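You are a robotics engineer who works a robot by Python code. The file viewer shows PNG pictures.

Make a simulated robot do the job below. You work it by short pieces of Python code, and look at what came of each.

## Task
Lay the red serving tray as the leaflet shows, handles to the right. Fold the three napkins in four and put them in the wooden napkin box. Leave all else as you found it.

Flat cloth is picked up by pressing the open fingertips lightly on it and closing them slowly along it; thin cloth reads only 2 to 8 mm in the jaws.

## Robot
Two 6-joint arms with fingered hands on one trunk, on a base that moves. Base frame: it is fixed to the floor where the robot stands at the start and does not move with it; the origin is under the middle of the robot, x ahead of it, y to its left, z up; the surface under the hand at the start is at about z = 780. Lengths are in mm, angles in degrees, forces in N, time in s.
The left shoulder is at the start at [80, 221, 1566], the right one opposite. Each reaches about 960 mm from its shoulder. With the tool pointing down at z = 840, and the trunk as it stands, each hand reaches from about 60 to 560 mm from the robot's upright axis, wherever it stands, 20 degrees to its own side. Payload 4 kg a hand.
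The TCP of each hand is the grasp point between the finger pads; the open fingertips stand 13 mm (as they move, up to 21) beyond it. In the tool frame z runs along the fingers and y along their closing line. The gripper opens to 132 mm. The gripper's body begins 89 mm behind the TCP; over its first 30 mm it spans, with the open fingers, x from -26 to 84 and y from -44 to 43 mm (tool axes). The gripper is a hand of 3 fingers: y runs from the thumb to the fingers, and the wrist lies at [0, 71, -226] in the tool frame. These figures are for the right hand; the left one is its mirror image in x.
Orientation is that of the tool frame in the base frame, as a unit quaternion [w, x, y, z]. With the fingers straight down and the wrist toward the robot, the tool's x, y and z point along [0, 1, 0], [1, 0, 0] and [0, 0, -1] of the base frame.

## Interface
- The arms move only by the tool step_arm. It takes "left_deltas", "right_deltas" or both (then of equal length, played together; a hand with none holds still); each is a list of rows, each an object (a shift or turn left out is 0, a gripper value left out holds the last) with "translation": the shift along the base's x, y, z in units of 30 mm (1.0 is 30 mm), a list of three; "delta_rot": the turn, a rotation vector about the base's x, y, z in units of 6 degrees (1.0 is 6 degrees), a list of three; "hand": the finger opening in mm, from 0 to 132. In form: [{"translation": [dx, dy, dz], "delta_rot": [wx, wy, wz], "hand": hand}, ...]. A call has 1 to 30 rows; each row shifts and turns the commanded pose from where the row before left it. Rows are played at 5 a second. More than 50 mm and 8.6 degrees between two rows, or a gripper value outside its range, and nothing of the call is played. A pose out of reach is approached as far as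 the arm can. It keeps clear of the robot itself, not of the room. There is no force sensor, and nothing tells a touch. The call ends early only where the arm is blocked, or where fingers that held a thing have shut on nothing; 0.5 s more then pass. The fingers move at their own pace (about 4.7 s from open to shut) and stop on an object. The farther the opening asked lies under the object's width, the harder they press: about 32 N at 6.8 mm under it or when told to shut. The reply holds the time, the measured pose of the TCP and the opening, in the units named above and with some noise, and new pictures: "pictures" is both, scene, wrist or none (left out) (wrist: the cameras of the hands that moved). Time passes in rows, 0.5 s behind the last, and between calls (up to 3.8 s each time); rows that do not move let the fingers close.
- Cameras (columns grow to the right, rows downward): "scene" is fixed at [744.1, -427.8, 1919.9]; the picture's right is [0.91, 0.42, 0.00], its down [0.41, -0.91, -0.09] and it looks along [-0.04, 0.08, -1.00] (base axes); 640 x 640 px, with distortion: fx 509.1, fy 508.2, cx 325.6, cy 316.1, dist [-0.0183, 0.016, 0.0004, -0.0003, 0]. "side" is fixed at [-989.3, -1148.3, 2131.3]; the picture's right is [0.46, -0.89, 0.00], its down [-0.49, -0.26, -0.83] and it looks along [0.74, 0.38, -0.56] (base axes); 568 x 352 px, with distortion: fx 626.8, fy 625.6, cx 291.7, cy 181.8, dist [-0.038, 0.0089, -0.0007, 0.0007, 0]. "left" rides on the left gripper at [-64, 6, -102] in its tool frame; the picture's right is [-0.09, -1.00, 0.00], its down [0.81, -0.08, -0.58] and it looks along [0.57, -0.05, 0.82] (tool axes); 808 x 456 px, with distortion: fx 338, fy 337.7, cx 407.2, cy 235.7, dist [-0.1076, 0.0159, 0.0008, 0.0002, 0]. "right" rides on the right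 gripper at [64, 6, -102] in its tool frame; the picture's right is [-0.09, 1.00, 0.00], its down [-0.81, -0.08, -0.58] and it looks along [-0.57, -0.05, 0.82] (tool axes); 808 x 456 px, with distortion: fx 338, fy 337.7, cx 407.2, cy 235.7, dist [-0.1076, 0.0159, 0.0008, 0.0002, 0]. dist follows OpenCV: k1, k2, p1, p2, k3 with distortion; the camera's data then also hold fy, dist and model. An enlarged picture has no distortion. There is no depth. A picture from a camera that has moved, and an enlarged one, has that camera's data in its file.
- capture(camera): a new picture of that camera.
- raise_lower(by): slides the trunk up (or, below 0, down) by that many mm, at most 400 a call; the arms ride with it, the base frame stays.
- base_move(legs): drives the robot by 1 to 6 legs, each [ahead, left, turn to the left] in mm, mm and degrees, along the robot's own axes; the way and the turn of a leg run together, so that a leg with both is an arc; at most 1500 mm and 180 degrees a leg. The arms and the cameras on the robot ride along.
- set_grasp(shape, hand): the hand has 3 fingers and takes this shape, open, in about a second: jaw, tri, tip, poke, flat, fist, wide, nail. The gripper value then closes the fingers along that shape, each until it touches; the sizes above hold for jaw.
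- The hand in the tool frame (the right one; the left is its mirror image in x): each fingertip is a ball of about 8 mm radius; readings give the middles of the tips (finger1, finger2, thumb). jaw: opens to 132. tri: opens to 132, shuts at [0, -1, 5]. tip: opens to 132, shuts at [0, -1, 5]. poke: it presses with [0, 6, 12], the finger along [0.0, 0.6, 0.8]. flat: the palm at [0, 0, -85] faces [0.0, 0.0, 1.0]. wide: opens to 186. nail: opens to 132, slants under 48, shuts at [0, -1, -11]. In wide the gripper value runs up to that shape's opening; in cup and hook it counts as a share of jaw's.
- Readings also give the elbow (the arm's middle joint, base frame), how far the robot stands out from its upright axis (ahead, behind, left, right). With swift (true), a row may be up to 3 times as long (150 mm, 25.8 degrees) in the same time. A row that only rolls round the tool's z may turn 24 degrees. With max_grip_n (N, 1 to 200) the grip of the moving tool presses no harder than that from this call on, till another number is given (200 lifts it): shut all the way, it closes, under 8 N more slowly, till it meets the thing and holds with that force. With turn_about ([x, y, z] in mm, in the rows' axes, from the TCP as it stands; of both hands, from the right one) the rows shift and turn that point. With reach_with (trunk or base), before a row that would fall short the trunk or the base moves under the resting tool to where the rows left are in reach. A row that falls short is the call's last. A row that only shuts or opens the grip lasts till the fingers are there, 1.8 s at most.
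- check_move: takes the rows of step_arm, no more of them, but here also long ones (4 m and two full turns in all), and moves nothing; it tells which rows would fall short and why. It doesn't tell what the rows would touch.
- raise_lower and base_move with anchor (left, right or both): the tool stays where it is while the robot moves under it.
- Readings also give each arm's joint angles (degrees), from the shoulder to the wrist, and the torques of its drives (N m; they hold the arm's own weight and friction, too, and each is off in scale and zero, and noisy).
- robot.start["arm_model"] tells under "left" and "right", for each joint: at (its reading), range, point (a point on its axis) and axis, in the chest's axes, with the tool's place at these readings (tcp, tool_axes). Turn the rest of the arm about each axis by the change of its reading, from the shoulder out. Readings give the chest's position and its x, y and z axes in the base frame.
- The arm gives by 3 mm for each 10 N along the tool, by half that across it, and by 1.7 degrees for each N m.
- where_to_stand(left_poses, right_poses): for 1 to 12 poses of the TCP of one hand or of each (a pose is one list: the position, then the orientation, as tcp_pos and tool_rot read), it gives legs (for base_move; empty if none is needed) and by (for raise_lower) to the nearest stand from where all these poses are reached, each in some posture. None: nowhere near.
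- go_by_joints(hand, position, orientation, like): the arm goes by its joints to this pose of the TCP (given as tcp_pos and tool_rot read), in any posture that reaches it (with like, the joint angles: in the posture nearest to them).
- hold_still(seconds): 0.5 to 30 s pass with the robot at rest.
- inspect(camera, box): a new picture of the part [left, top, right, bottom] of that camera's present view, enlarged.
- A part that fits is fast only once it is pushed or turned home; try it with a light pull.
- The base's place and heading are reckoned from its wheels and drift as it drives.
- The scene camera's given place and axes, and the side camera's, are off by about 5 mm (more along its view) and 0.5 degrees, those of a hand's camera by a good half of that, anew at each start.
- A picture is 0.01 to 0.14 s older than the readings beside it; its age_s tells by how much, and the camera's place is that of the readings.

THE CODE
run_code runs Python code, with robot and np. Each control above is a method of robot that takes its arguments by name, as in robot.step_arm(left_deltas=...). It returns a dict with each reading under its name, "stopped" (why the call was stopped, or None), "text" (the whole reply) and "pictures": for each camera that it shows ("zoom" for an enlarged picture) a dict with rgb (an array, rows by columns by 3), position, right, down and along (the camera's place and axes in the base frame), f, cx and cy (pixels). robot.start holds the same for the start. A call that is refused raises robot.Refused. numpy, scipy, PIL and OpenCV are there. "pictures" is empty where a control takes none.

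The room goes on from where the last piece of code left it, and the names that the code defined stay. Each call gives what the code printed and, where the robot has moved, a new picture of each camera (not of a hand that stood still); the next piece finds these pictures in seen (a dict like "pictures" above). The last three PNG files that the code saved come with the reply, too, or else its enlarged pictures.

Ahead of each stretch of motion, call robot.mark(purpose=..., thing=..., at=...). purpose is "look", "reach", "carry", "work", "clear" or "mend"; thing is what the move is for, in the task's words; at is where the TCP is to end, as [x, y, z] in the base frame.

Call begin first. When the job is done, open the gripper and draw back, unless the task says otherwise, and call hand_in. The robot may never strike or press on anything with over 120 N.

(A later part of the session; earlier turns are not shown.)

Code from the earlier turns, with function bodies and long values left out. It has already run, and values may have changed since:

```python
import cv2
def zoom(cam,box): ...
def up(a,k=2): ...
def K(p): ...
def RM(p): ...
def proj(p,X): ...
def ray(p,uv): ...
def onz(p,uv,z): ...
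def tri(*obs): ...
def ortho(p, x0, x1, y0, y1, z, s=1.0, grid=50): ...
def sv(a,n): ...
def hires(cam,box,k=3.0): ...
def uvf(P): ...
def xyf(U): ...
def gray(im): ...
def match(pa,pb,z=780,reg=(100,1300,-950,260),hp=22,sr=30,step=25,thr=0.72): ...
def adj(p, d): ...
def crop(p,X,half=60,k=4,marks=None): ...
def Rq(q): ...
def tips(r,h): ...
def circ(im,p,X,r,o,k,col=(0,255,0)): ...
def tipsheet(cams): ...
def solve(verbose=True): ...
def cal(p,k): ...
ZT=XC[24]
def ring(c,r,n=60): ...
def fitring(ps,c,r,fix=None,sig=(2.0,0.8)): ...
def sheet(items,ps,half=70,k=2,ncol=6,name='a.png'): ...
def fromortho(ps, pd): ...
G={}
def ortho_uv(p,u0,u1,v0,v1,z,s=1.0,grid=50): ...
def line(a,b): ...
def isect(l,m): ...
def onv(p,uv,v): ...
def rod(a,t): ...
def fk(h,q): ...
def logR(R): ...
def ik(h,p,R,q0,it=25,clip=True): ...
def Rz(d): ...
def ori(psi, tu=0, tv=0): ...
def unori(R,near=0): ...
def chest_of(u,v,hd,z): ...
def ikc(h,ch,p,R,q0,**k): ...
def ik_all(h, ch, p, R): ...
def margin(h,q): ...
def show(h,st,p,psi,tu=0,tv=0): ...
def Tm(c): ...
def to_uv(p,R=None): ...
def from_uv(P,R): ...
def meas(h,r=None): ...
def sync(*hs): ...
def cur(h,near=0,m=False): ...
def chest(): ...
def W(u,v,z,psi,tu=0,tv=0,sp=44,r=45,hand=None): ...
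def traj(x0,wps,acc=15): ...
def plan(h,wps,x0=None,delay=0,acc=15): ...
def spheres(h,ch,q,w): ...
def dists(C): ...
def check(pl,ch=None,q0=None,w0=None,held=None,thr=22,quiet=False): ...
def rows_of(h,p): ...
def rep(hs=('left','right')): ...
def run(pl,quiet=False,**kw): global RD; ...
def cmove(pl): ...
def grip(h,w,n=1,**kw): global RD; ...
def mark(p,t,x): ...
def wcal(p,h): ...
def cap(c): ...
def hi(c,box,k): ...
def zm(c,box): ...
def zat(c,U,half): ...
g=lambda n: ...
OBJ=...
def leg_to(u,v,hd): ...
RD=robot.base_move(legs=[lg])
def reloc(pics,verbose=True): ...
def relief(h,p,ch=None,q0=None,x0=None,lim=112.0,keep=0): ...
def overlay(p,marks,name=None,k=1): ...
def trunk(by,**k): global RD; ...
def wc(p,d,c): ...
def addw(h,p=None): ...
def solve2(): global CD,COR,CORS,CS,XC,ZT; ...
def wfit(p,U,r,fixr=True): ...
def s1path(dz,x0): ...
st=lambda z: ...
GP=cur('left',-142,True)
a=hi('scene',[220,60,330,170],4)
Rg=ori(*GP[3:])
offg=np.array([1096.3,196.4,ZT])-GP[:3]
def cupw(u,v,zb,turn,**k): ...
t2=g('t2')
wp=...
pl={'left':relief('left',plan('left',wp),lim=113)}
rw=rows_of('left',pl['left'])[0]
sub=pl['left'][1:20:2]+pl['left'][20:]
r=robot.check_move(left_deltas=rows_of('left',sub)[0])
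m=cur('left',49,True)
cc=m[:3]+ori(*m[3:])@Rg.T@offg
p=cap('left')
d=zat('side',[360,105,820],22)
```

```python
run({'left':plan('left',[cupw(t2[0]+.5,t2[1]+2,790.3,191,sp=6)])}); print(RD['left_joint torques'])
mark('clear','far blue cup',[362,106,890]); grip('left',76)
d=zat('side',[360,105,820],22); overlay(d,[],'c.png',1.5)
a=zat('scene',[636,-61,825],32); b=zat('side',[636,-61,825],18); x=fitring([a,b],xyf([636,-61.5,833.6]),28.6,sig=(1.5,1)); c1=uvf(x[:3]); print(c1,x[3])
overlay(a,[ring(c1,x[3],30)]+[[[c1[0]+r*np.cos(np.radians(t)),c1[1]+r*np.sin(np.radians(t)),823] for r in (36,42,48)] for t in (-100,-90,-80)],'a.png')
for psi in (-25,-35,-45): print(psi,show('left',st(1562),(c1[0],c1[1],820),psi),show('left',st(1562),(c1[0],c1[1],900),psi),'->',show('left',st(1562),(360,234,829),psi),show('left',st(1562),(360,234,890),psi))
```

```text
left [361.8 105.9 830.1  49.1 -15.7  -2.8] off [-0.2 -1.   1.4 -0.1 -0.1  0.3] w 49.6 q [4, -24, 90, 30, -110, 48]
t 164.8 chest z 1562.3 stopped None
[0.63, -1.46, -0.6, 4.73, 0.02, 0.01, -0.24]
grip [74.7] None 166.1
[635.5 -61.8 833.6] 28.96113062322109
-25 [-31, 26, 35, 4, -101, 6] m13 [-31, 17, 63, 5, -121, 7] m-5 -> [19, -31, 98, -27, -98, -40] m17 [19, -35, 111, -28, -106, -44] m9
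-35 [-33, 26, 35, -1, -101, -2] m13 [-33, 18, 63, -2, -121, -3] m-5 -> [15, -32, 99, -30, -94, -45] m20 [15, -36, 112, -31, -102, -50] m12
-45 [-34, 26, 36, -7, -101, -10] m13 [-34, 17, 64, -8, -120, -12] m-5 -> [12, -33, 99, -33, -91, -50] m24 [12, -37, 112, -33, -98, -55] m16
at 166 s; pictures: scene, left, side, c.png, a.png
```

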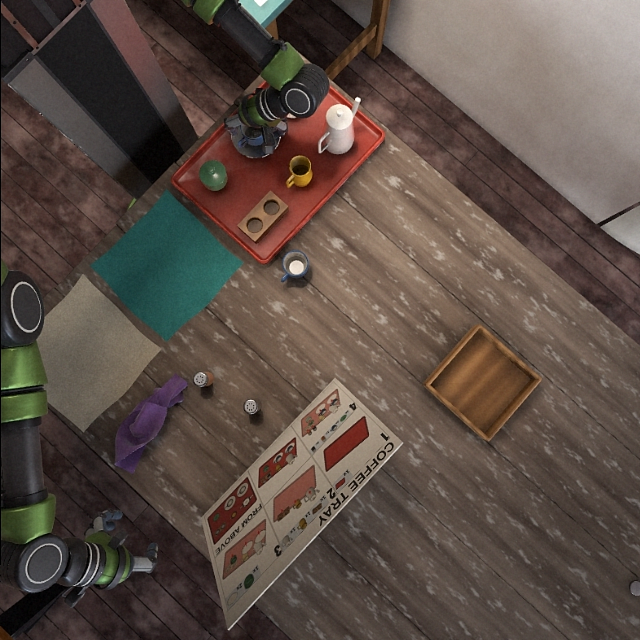

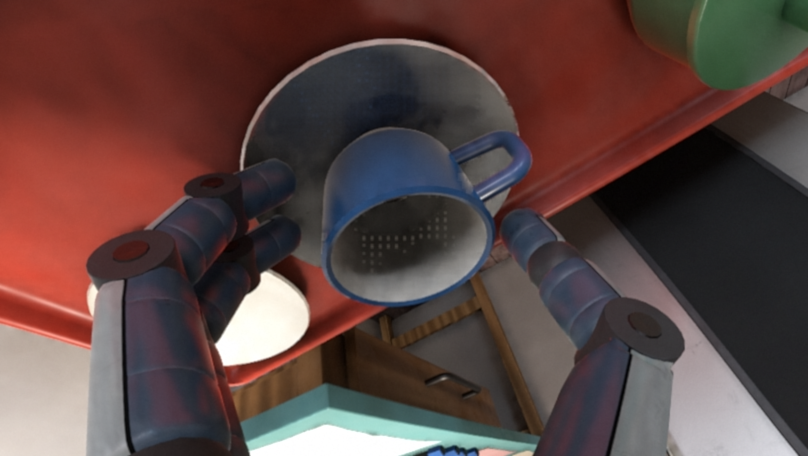

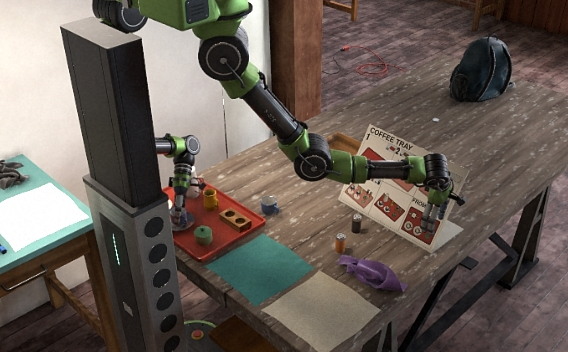

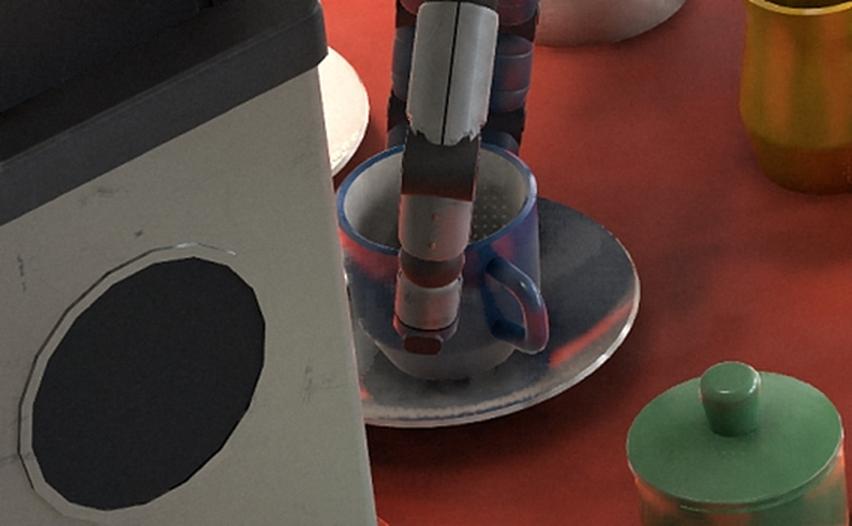

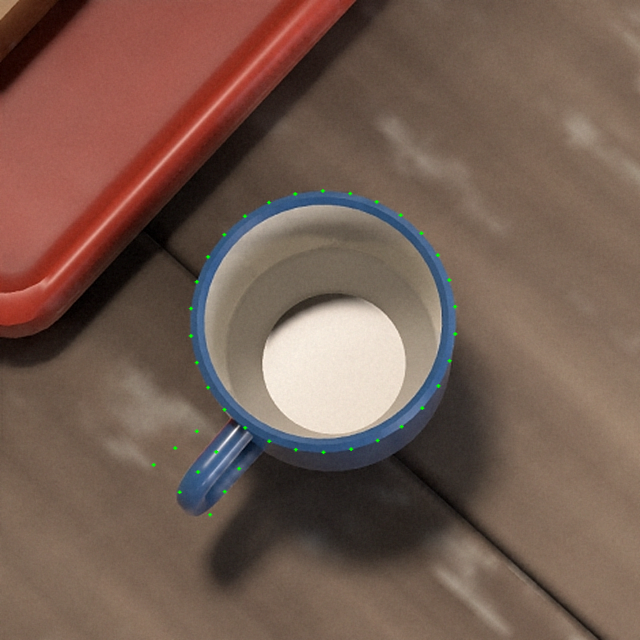

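```python
OBJ['cup2']=(361.5,106,29,844); OBJ['cup2h']=(361,65,9,838); OBJ['cup1']=(*c1[:2],29,834); OBJ['cup1h']=(637,-103,9,828)
x0=cur('left',49)
pl={'left':relief('left',plan('left',[W(x0[0]+4,x0[1]+1,888,48,-8,-1,sp=20,r=20),W(500,10,895,10,0,0,r=70,hand=80),W(c1[0]-1,c1[1]+.4,872,-25,r=25),W(c1[0]-1,c1[1]+.4,850,-25,sp=16)]))}
qe=check(pl,thr=25); cmove(pl); print(pl['left'][-1][0])
t1=g('t1'); xg=np.array([c1[0]-1,c1[1]+.4,820,-25,0,0])
p3={'left':relief('left',plan('left',[W(628,-55,870,-25,sp=22,r=25),W(470,80,915,-28,r=70,sp=36),W(t1[0]-1,t1[1],895,-27.6,r=30,sp=34),W(t1[0]-1,t1[1],836,-27.6,sp=16)],x0=xg),q0=qe['left'],x0=xg)}; check(p3,q0=qe,held={'left':[(-38,20),(-22,29)]},thr=30)
r=robot.check_move(left_deltas=rows_of('left',pl['left'][2::3]+p3['left'])[0][:30]); print(r['text'][:400])
```

```text
left max lean 15.1
left rows 17 ik err 0.0 margin 4 @12 [-30, 4, 79, 10, -111, 15] max step 10 end [-31, 22, 48, 4, -110, 6]
  near: {'l:cup1': (14, 'tip', 16), 'l:jug': (21, 'tip', 6), 'l:s2': (5, 'tip', 0), 'l:cup2': (6, 'tip', 0), 'l:cup2h': (12, 'tip', 0)} arms (282, 'shoulder', 'shoulder', 16)
left every row is in reach
left fingertips at the last pose, as now bent (base frame): [[613.0, -285.0, 845.0], [629.0, -267.0, 845.0], [552.0, -214.0, 846.0]]
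[634.5 -61.4 850.  -25.    0.    0. ]
left max lean 16.0
left rows 19 ik err 0.0 margin 4 @6 [-28, -16, 103, 0, -111, 1] max step 14 end [18, -31, 100, -28, -98, -42]
  near: {'l:cup1': (-15, 'held', 1), 'l:cup1h': (5, 'held', 0), 'l:stand': (23, 'fing', 0), 'l:jug': (10, 'held', 7), 'l:s1': (-7, 'held', 18), 'l:table': (8, 'held', 0), 'l:rimF': (16, 'tip', 0)} arms (282, 'shoulder', 'shoulder', 18)
left hand would fall short: row 21, 22, 23, 24 (row 21: the arm would meet the robot's body; short by 11.0 mm and 1.0 degrees; no clear posture reaches the last pose from here; it does with the base 71.0 mm ahead and 71.0 to the left; it does with the tool turned by [11.0, 11.0, 0.0] degrees about the base axes; with reach_with the robot looks for a place from which the rows are in reach)
left fin
at 166 s; pictures: scene, side
```

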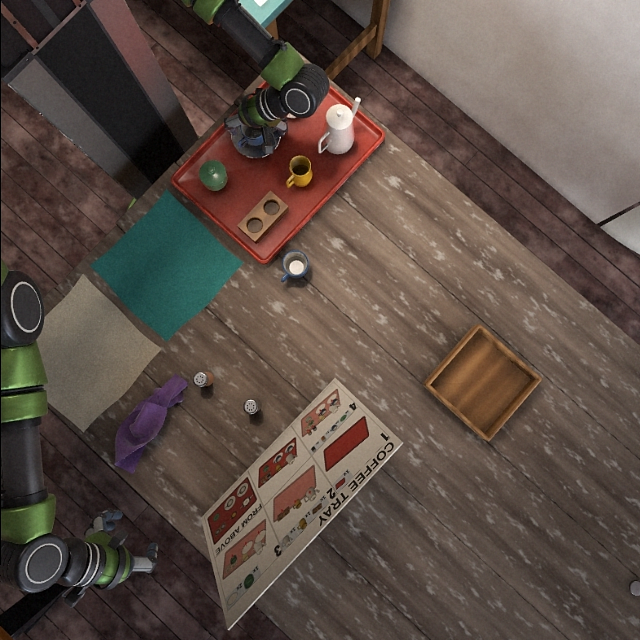

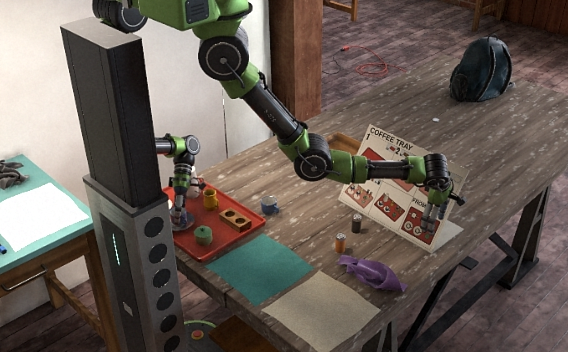

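```python
PS=-40; dd=Rz(PS)@[1.2,0,0]
pl={'left':relief('left',plan('left',[W(x0[0]+4,x0[1]+1,890,48,-8,-1,sp=20,r=20),W(500,10,897,5,0,0,r=70,hand=80),W(c1[0]-dd[0],c1[1]-dd[1],872,PS,r=25),W(c1[0]-dd[0],c1[1]-dd[1],850,PS,sp=16)]))}
qe=check(pl,thr=25)
for dz in (0,24):
    xg=np.array([c1[0]-1,c1[1]+.4,820,PS,0,0]); ch=chest()
    p3={'left':relief('left',plan('left',[W(628,-55,880-dz,PS,sp=22,r=25),W(460,70,920-dz,PS-8,r=70,sp=36),W(t1[0]+4,t1[1]-3,895-dz,PS-6,r=30,sp=34),W(t1[0]-1,t1[1],829-dz,PS-2.6,sp=16)],x0=xg),q0=qe['left'],x0=xg)}; check(p3,q0=qe,held={'left':[(-38,20),(-22,29)]},thr=-30)
    r=robot.check_move(left_deltas=rows_of('left',pl['left'][2::3]+p3['left'])[0][:30]); print(dz,r['text'][:300])
```

```text
left max lean 15.0
left rows 21 ik err 0.0 margin 4 @2 [3, -30, 103, 30, -111, 49] max step 11 end [-33, 22, 48, -5, -110, -7]
  near: {'l:cup1': (14, 'tip', 20), 'l:cup1h': (16, 'tip', 20), 'l:jug': (24, 'tip', 7), 'l:s2': (6, 'tip', 0), 'l:cup2': (6, 'tip', 0), 'l:cup2h': (12, 'tip', 0)} arms (282, 'shoulder', 'shoulder', 20)
left max lean 16.0
left rows 20 ik err 0.0 margin 4 @5 [-33, -8, 96, -7, -111, -10] max step 14 end [13, -33, 99, -32, -92, -49]
  near: {} arms (282, 'shoulder', 'shoulder', 19)
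0 every row is in reach
left fingertips at the last pose, as now bent (base frame): [[424.0, 73.0, 824.0], [445.0, 85.0, 824.0], [388.0, 159.0, 825.0]]
left max lean 12.0
left rows 19 ik err 0.0 margin 4 @6 [-33, -16, 101, -9, -111, -14] max step 14 end [13, -31, 93, -32, -89, -47]
  near: {'l:s1': (-38, 'held', 18)} arms (282, 'shoulder', 'shoulder', 18)
24 every row is in reach
left fingertips at the last pose, as now bent (base frame): [[424.0, 73.0, 800.0], [445.0, 85.0, 800.0], [388.0, 159.0, 801.0]]
at 166 s; pictures: scene, side
```

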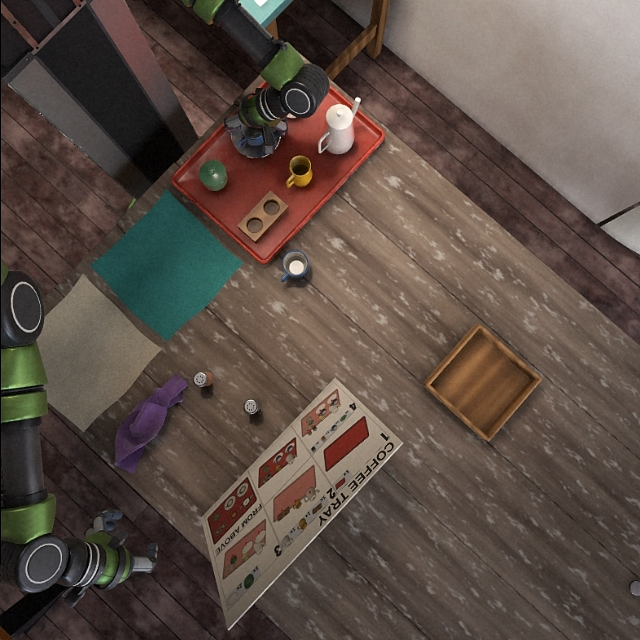

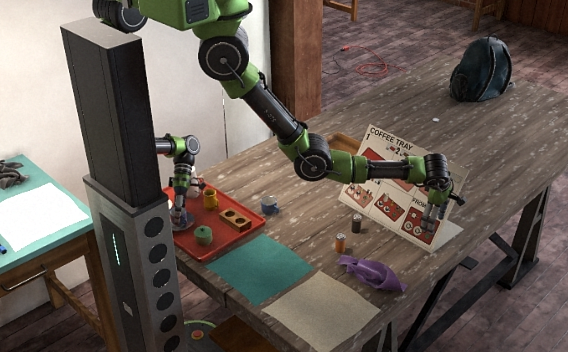

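```python
mark('reach','near blue cup',[*c1[:2],820]); run(pl)
p=cap('left'); print(wfit(p,c1,28.9)); overlay(p,[ring(c1,28.9,40)],'a.png',1.4);
```

```text
left [634.1 -61.6 849.6 -40.2  -0.2  -0.1] off [-0.5 -0.6 -0.4 -0.2 -0.2 -0.1] w 78.1 q [-34, 20, 51, -4, -111, -7]
t 170.9 chest z 1562.2 stopped None
[637.  -60.6 833.6  27. ]
at 171 s; pictures: scene, left, side, a.png
```

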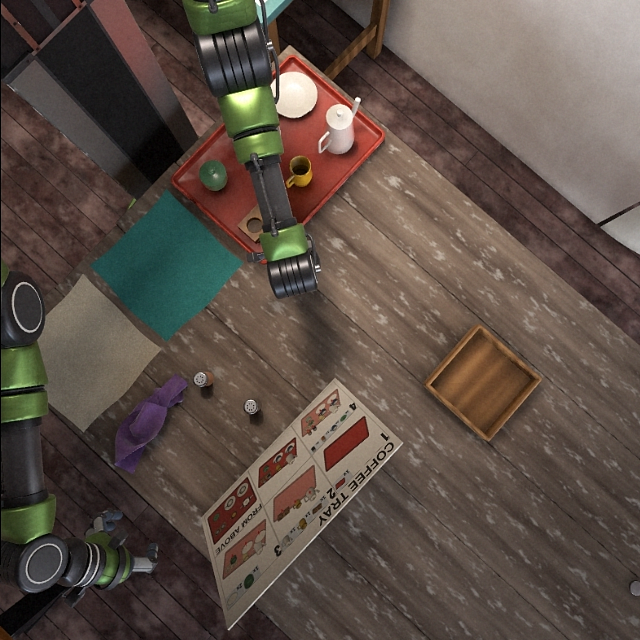

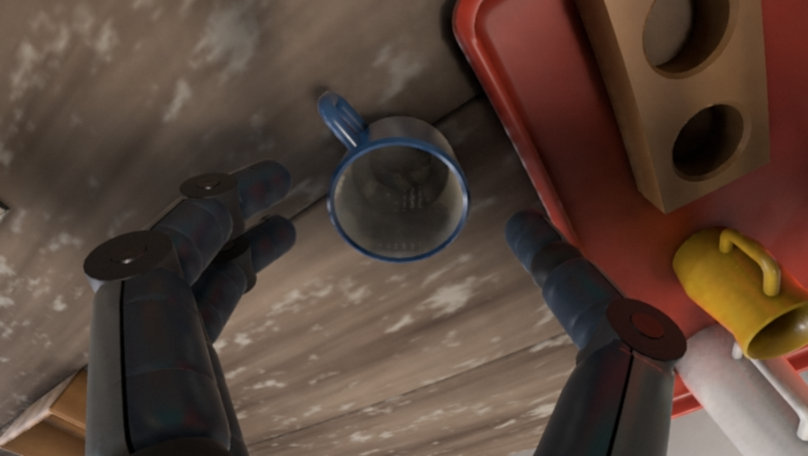

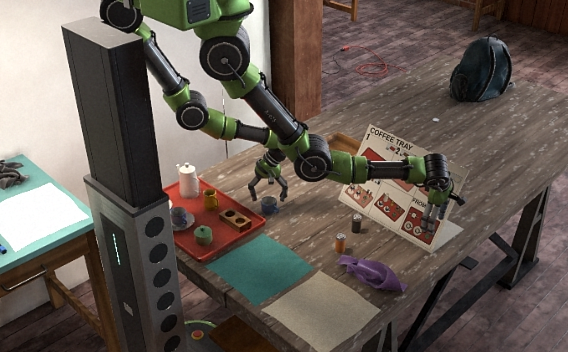

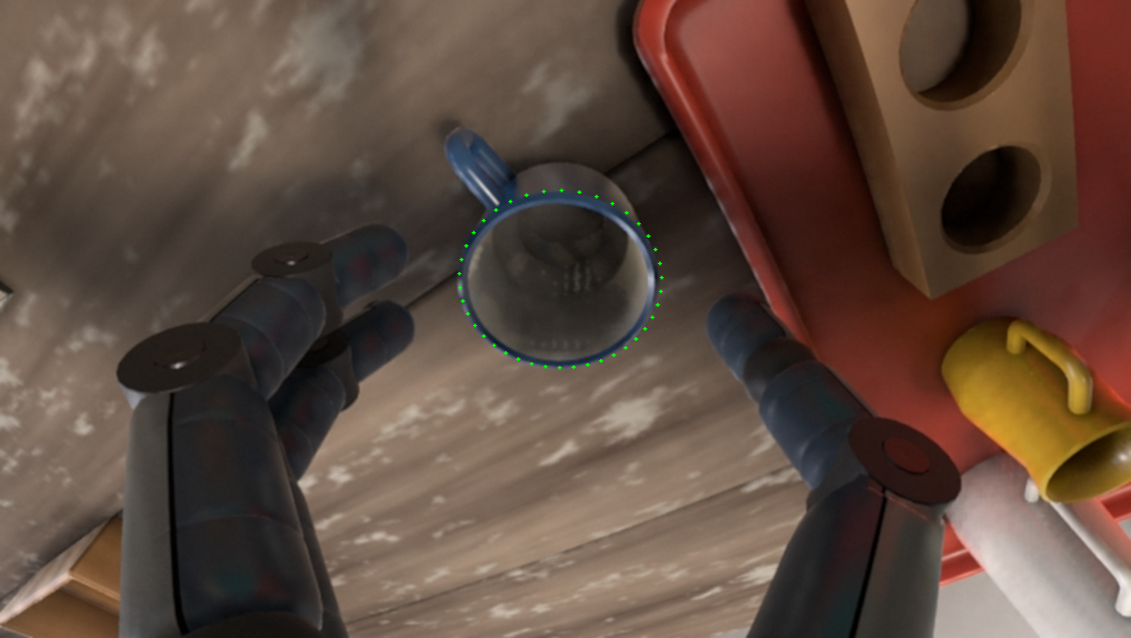

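```python
run({'left':plan('left',[W(635.2,-60.4,821,PS,sp=14,hand=72)])})
grip('left',0,max_grip_n=16); print(RD['left_fingertips']); zg=cur('left',PS,True)[2]; pa=cap('left'); assert 44<RD['left_width']<56
OBJ.pop('cup1'); OBJ.pop('cup1h')
p3={'left':relief('left',plan('left',[W(628,-55,885,PS,sp=22,r=25),W(455,65,925,PS-8,r=70,sp=36),W(t1[0]+4,t1[1]-3,895,PS-6,r=30,sp=34),W(t1[0]-1,t1[1]+.8,zg+9.7+10,PS-2.6,sp=16)]))}; check(p3,held={'left':[(-38,20),(-22,29)]},thr=30)
r=robot.check_move(left_deltas=rows_of('left',p3['left'])[0]); assert 'every row' in r['text'], r['text']
mark('carry','near blue cup',[t1[0],t1[1],zg+9.7]); run(p3)
m=cur('left',PS,True); p=cap('left'); f=wfit(p,[m[0]+1,m[1]-1,m[2]+833.6-zg],28.9); print(f,wfit(p,t1,56.8),t1); overlay(p,[ring(t1,56.8,40),ring([t1[0],t1[1],f[2]],28.9,30)],'a.png',1.4); sv(cv2.addWeighted(pa['rgb'],.5,p['rgb'],.5,0),'b.png')
```

```text
left [635.1 -60.9 820.1 -40.1  -0.2  -0.1] off [-0.1 -0.5 -0.9 -0.1 -0.2 -0.1] w 71.3 q [-33, 25, 38, -4, -102, -6]
t 172.1 chest z 1562.2 stopped None
grip [48.7] None 174.1
[[-12.1, 33.4, 4.7], [11.9, 32.5, 5.2], [0.1, -32.0, 3.7]]
left max lean 16.0
left rows 20 ik err 0.0 margin 3 @6 [-34, -13, 101, -7, -112, -11] max step 14 end [13, -34, 101, -32, -93, -50]
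  near: {'l:jug': (24, 'held', 9), 'l:s1': (-3, 'held', 19), 'l:table': (9, 'held', 0), 'l:rimF': (22, 'held', 0)} arms (282, 'shoulder', 'shoulder', 19)
left [358.5 234.6 839.6 -42.6   0.    0.2] off [-0.6 -0.6 -0.2  0.   0.   0.2] w 48.7 q [13, -34, 102, -32, -92, -50]
t 179.3 chest z 1562.2 stopped None
[360.4 232.2 853.1  28.6] [359.9 234.3 804.5  56.8] [360.1 234.4 804.5]
at 179 s; pictures: scene, left, side, a.png, b.png
```

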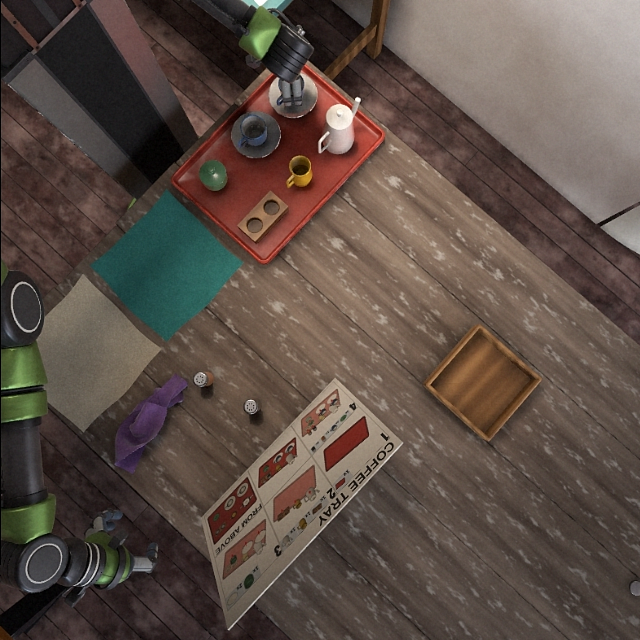

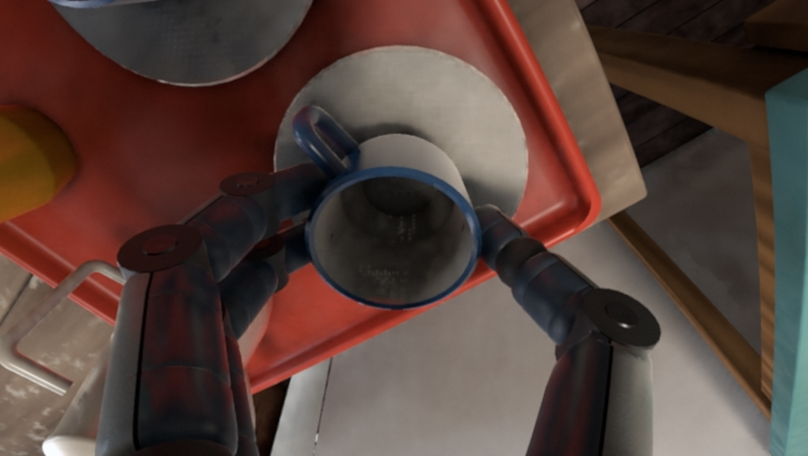

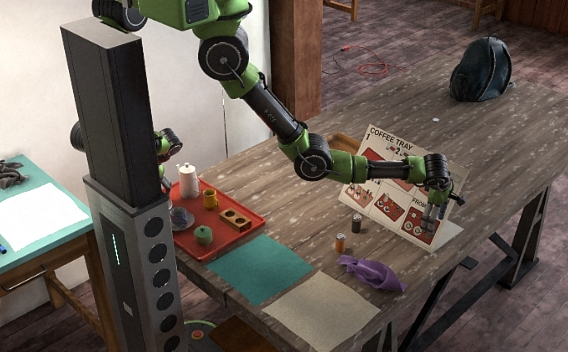

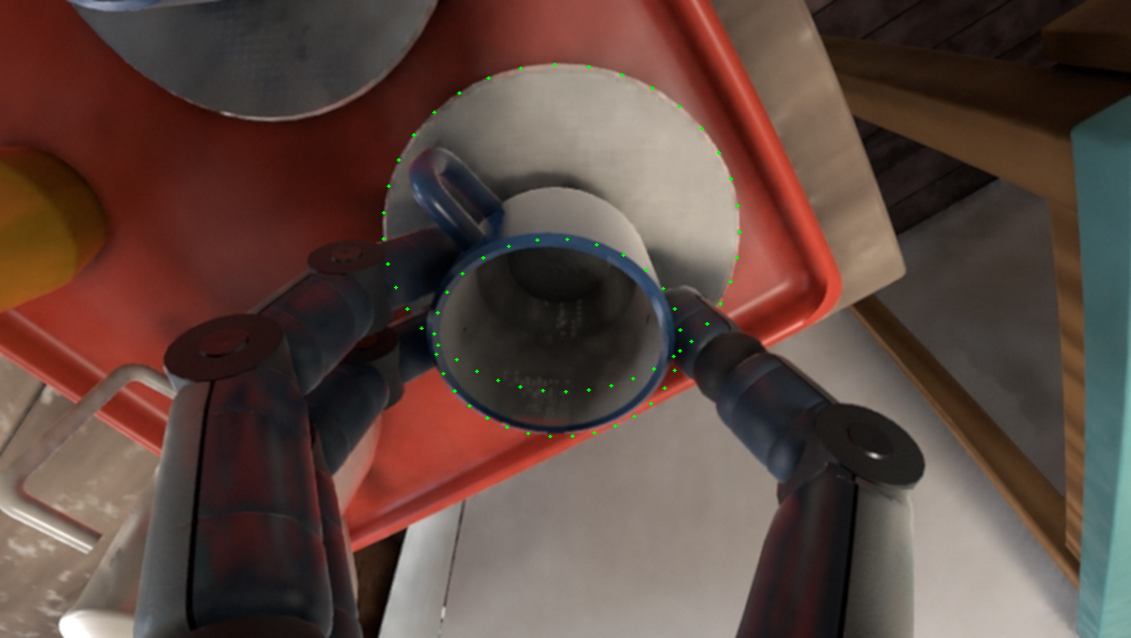

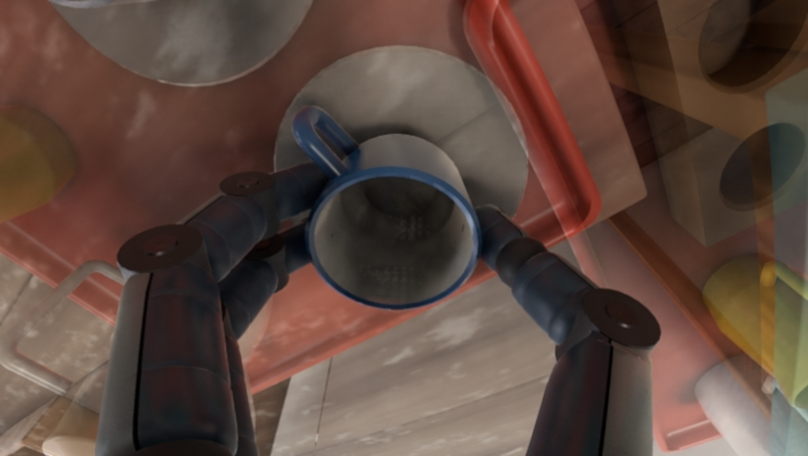

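```python
x=cur('left',PS); run({'left':plan('left',[W(x[0]-.3,x[1]+1.8,zg+9.7-1,PS-2.6,sp=6)])})
mark('clear','near blue cup',[360,235,900]); grip('left',76)
OBJ['cup1']=(360,234.5,29,844); OBJ['cup1h']=(360,193,9,838)
for n in ('blk','org'):
    a=zat('scene',g(n),22); G[n]=fitring([a],G[n][:3],14,fix=[2],sig=(2,1)); print(n,g(n),G[n][3]); OBJ[n]=(*g(n)[:2],16,846); overlay(a,[ring(g(n),G[n][3],24)],n+'.png')
a=zat('scene',[504,-28,812],40)
for n,U in (('h1',[504.5,-1,811]),('h2',[504,-55,811])): G[n]=fitring([a],xyf(U),17.5,fix=[2],sig=(2,1)); print(n,g(n),G[n][3])
overlay(a,[ring(g(n),G[n][3],24) for n in ('h1','h2')],'a.png')
bk=g('blk'); x=cur('left',PS)
pl={'left':relief('left',plan('left',[W(x[0]+2,x[1]-2,900,-45,sp=20,r=20),W(450,200,985,-95,r=60),W(530,215,1000,-150,hand=56)])),
    'right':plan('right',[W(bk[0]-4,bk[1]-15,925,-140,r=45,hand=52),W(bk[0],bk[1],872,-140,sp=20)])}
qe=check(pl); cmove(pl)
h1=g('h1'); xg=np.array([bk[0],bk[1],828,-140,0,0])
p3={'right':plan('right',[W(bk[0]-6,bk[1]+6,885,-140,sp=22,r=25),W(h1[0],h1[1],900,-125,r=25,sp=38),W(h1[0],h1[1],868,-125,sp=12)],x0=xg)}; check(p3,q0=qe,held={'right':[(-46,15)]},thr=30)
```

```text
left [358.6 236.  830.2 -42.6   0.2   0.1] off [-0.2 -1.   1.4  0.   0.2  0.1] w 48.7 q [14, -33, 100, -33, -91, -50]
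t 180.4 chest z 1562.3 stopped None
grip [74.1] None 181.6
blk [ 772.  -351.8  842.6] 13.913813192137793
org [ 654.3 -380.5  843.5] 13.899664924184538
h1 [506.4  -0.2 811. ] 18.109994687116718
h2 [504.9 -55.  811. ] 17.457499392199594
left max lean 0.0
left rows 20 ik err 0.0 margin 14 @5 [3, -37, 118, -35, -101, -61] max step 10 end [6, -31, 128, -17, -61, -153]
right rows 13 ik err 0.0 margin 41 @0 [41, 29, 57, 33, -62, 121] max step 4 end [15, 13, 65, 38, -59, 111]
  near: {'l:s1': (18, 'tip', 0), 'l:cup1': (7, 'tip', 0), 'l:cup1h': (7, 'tip', 0), 'r:blk': (20, 'tip', 12)} arms (282, 'shoulder', 'shoulder', 19)
left every row is in reach
left fingertips at the last pose, as now bent (base frame): [[521.0, 51.0, 995.0], [528.0, 28.0, 995.0], [615.0, 60.0, 996.0]]
right every row is in reach
right fingertips at the last pose, as now bent (base frame): [[597.0, -591.0, 866.0], [588.0, -569.0, 867.0], [673.0, -546.0, 868.0]]
right rows 19 ik err 10.4 margin 0 @15 [-50, -14, 98, 4, -45, 172] max step 10 end [-51, -12, 93, 4, -41, 172]
  near: {'r:blk': (-11, 'held', 2), 'r:stand': (9, 'held', 18), 'r:table': (7, 'held', 0)} arms (119, 'fing', 'palm', 16)
at 182 s; pictures: scene, left, side, blk.png, org.png, a.png
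```

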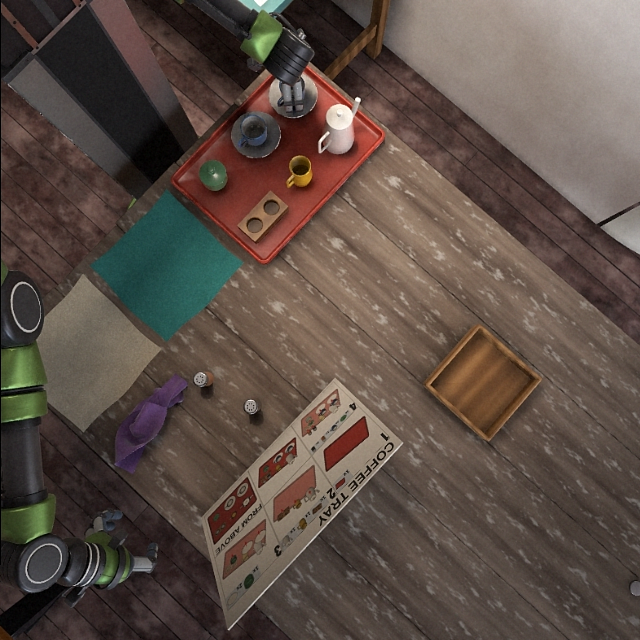

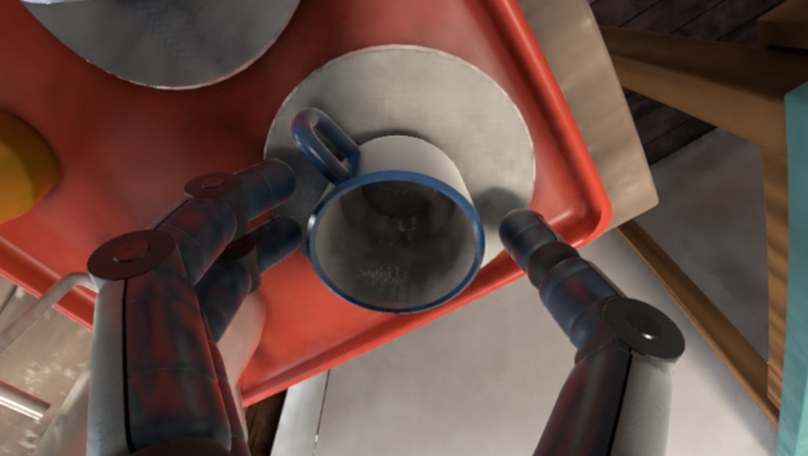

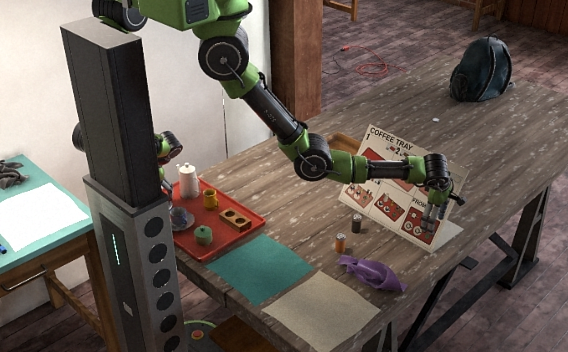

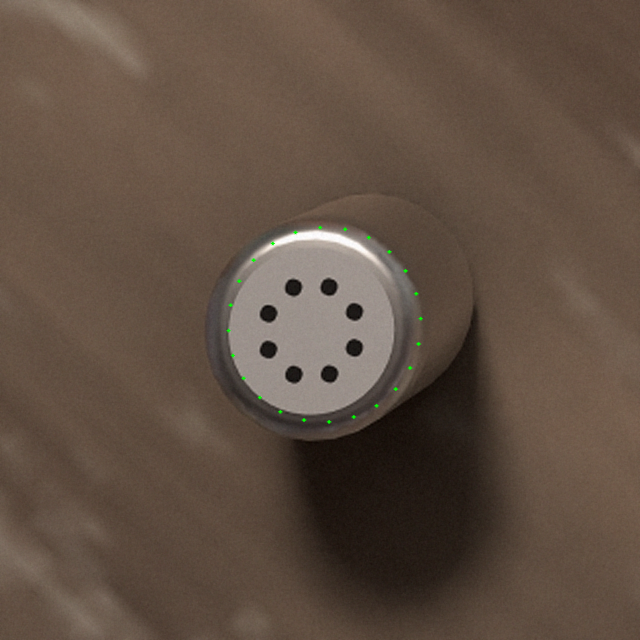

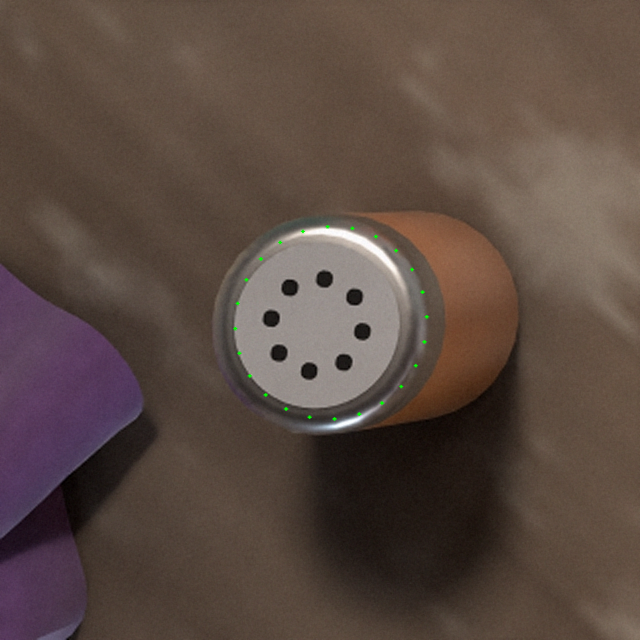

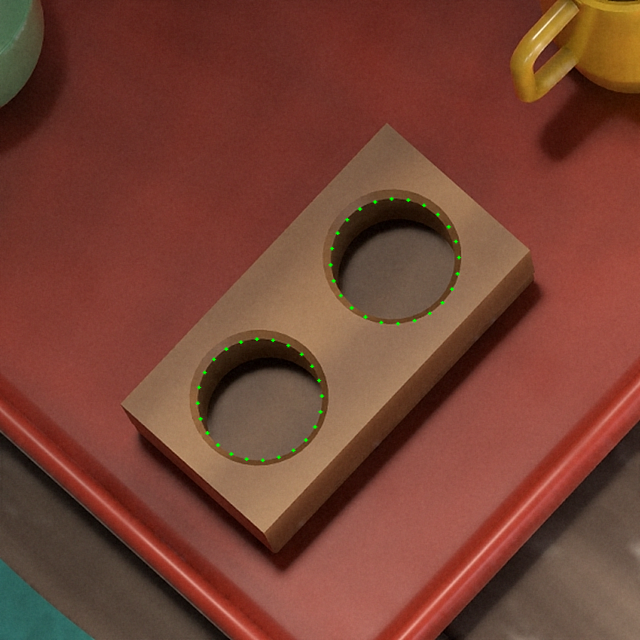

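```python
bk=np.array([771.7,-353.4,842]); og=np.array([653.4,-381.6,842]); h1=np.array([505.2,0.2,812.5]); h2=np.array([504,-54.7,812.5])
x=cur('left',PS)
pl={'left':relief('left',plan('left',[W(x[0]+2,x[1]-2,905,-44,sp=20,r=20),W(440,190,975,-35,10,0,r=60),W(664,178,975,-8,22,0,hand=56)])),
    'right':plan('right',[W(bk[0]-4,bk[1]-15,925,-130,r=45,hand=52),W(bk[0],bk[1],868,-125,sp=20)])}
qe=check(pl); cmove(pl)
xg=np.array([bk[0],bk[1],828,-125,0,0])
p3={'right':plan('right',[W(bk[0]-6,bk[1]+6,885,-122,sp=22,r=25),W(h1[0],h1[1],895,-60,r=25,sp=38),W(h1[0],h1[1],868,-60,sp=12)],x0=xg)}; check(p3,q0=qe,held={'right':[(-46,15)]},thr=30)
mark('reach','black shaker',[*bk[:2],828]); run(pl)
p=hi('right',[300,60,520,280],3); overlay(p,[ring(bk,15.8,24)],'a.png'); print(wfit(p,bk,15.8))
```

```text
left max lean 28.2
left rows 15 ik err 0.0 margin 4 @14 [1, -7, 107, -6, -111, -10] max step 8 end [1, -7, 107, -6, -111, -10]
right rows 13 ik err 0.0 margin 41 @0 [41, 29, 57, 33, -63, 121] max step 4 end [16, 16, 60, 41, -67, 95]
  near: {'l:s1': (19, 'tip', 0), 'l:cup1': (7, 'tip', 0), 'l:cup1h': (7, 'tip', 0), 'r:blk': (16, 'tip', 12)} arms (282, 'shoulder', 'shoulder', 14)
left every row is in reach
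left fingertips at the last pose, as now bent (base frame): [[720.0, -55.0, 991.0], [729.0, -33.0, 992.0], [650.0, -7.0, 949.0]]
right every row is in reach
right fingertips at the last pose, as now bent (base frame): [[605.0, -600.0, 862.0], [590.0, -581.0, 863.0], [666.0, -537.0, 864.0]]
right rows 19 ik err 0.0 margin 34 @9 [-9, -5, 89, 40, -81, 92] max step 10 end [-41, -5, 86, 41, -76, 93]
  near: {'r:blk': (-10, 'held', 2), 'r:stand': (9, 'held', 18), 'r:table': (7, 'held', 0)} arms (81, 'cam', 'cam', 15)
left [663.8 177.8 974.6  -8.   28.    0.2] off [-0.2 -0.2 -0.4  0.  -0.   0. ] w 56.1 q [2, -8, 108, -6, -111, -10]
right [ 771.5 -353.4  868.6 -125.3   -0.2    0.4] off [-0.2 -0.   0.6 -0.3 -0.2  0.4] w 51.8 q [16, 15, 62, 41, -68, 96]
t 185.6 chest z 1562.2 stopped None
[ 768.7 -352.6  842.    13.7]
at 186 s; pictures: scene, right, left, side, a.png
```

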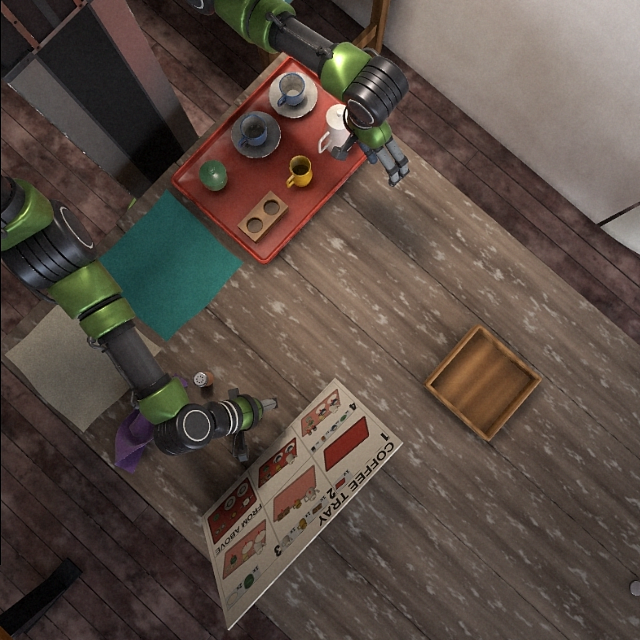

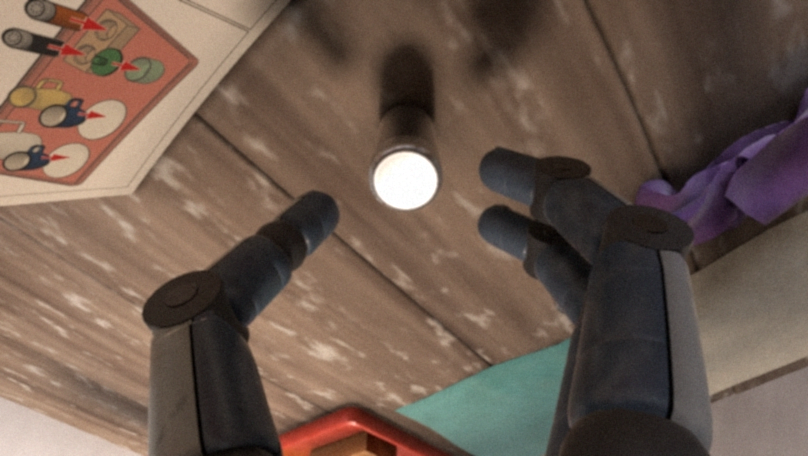

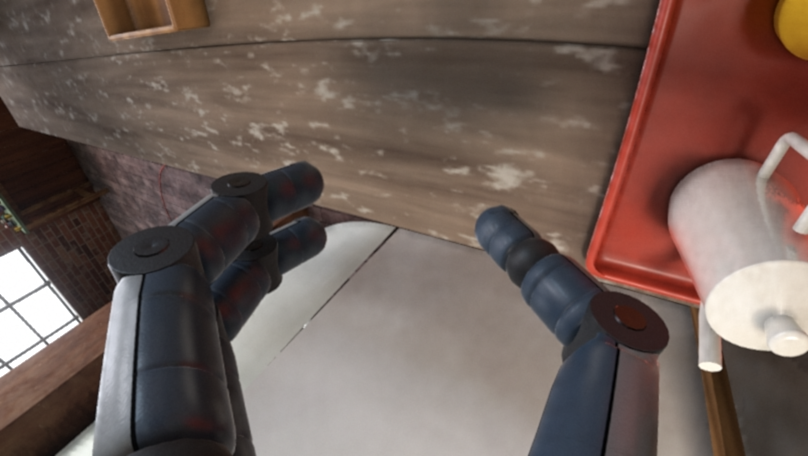

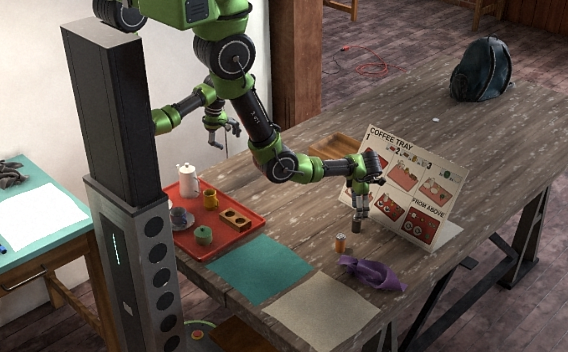

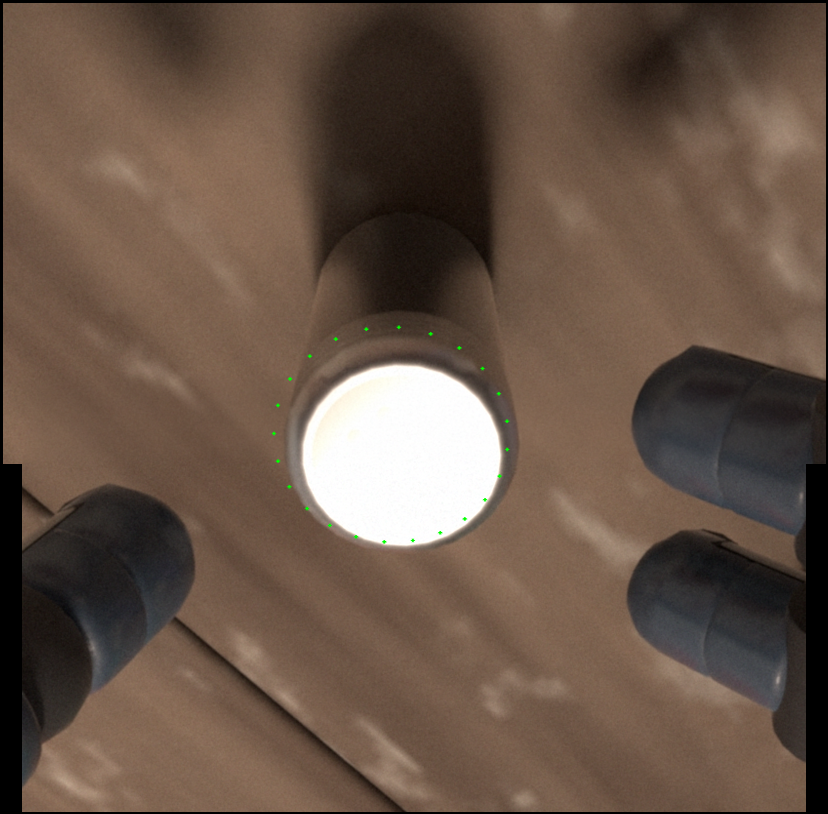

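```python
run({'right':plan('right',[W(771,-352.4,829,-125,sp=14,hand=46)])})
grip('right',0,max_grip_n=12); print(RD['right_fingertips']); zg=cur('right',-125,True)[2]; assert 18<RD['right_width']<34
pa=hi('right',[300,110,520,330],3); OBJ.pop('blk')
p3={'right':plan('right',[W(765,-346,888,-122,sp=22,r=25),W(h1[0]-1,h1[1]+1.7,897,-60,r=25,sp=38),W(h1[0]-1,h1[1]+1.7,zg+40,-60,sp=12)])}; check(p3,held={'right':[(-46,15)]},thr=30)
mark('carry','black shaker',[*h1[:2],841]); run(p3)
m=cur('right',-60,True); pb=hi('right',[300,110,520,330],3); sv(cv2.addWeighted(pa['rgb'],.5,pb['rgb'],.5,0),'a.png')
zb=m[2]-zg+ZT
mk=[ring(h1,19.3,40),ring([h1[0],h1[1],zb],15,20),ring([h1[0],h1[1],zb+60],15.8,20)]
overlay(zat('side',[505,0,835],16),mk,'b.png',2); overlay(zat('scene',[505,0,835],30),mk,'c.png'); overlay(pb,mk,'a.png');
```

```text
right [ 770.5 -352.8  829.  -125.3   -0.2    0.4] off [-0.5 -0.4  0.  -0.3 -0.2  0.4] w 46.5 q [16, 18, 50, 44, -61, 89]
t 186.8 chest z 1562.2 stopped None
grip [26.4] None 188.8
[[11.4, 19.7, 5.0], [-11.8, 18.4, 6.0], [0.2, -21.6, 3.9]]
right rows 19 ik err 0.0 margin 34 @9 [-9, -5, 90, 40, -81, 93] max step 7 end [-41, -5, 86, 41, -76, 93]
  near: {'r:stand': (9, 'held', 18), 'r:table': (8, 'held', 0)} arms (79, 'cam', 'cam', 15)
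right [503.1   2.6 869.9 -59.9  -0.4  -0. ] off [-1.1  0.7  1.1  0.1 -0.4 -0. ] w 23.9 q [-42, -5, 86, 41, -76, 94]
t 193.1 chest z 1562.2 stopped None
at 193 s; pictures: scene, right, side, b.png, c.png, a.png
```

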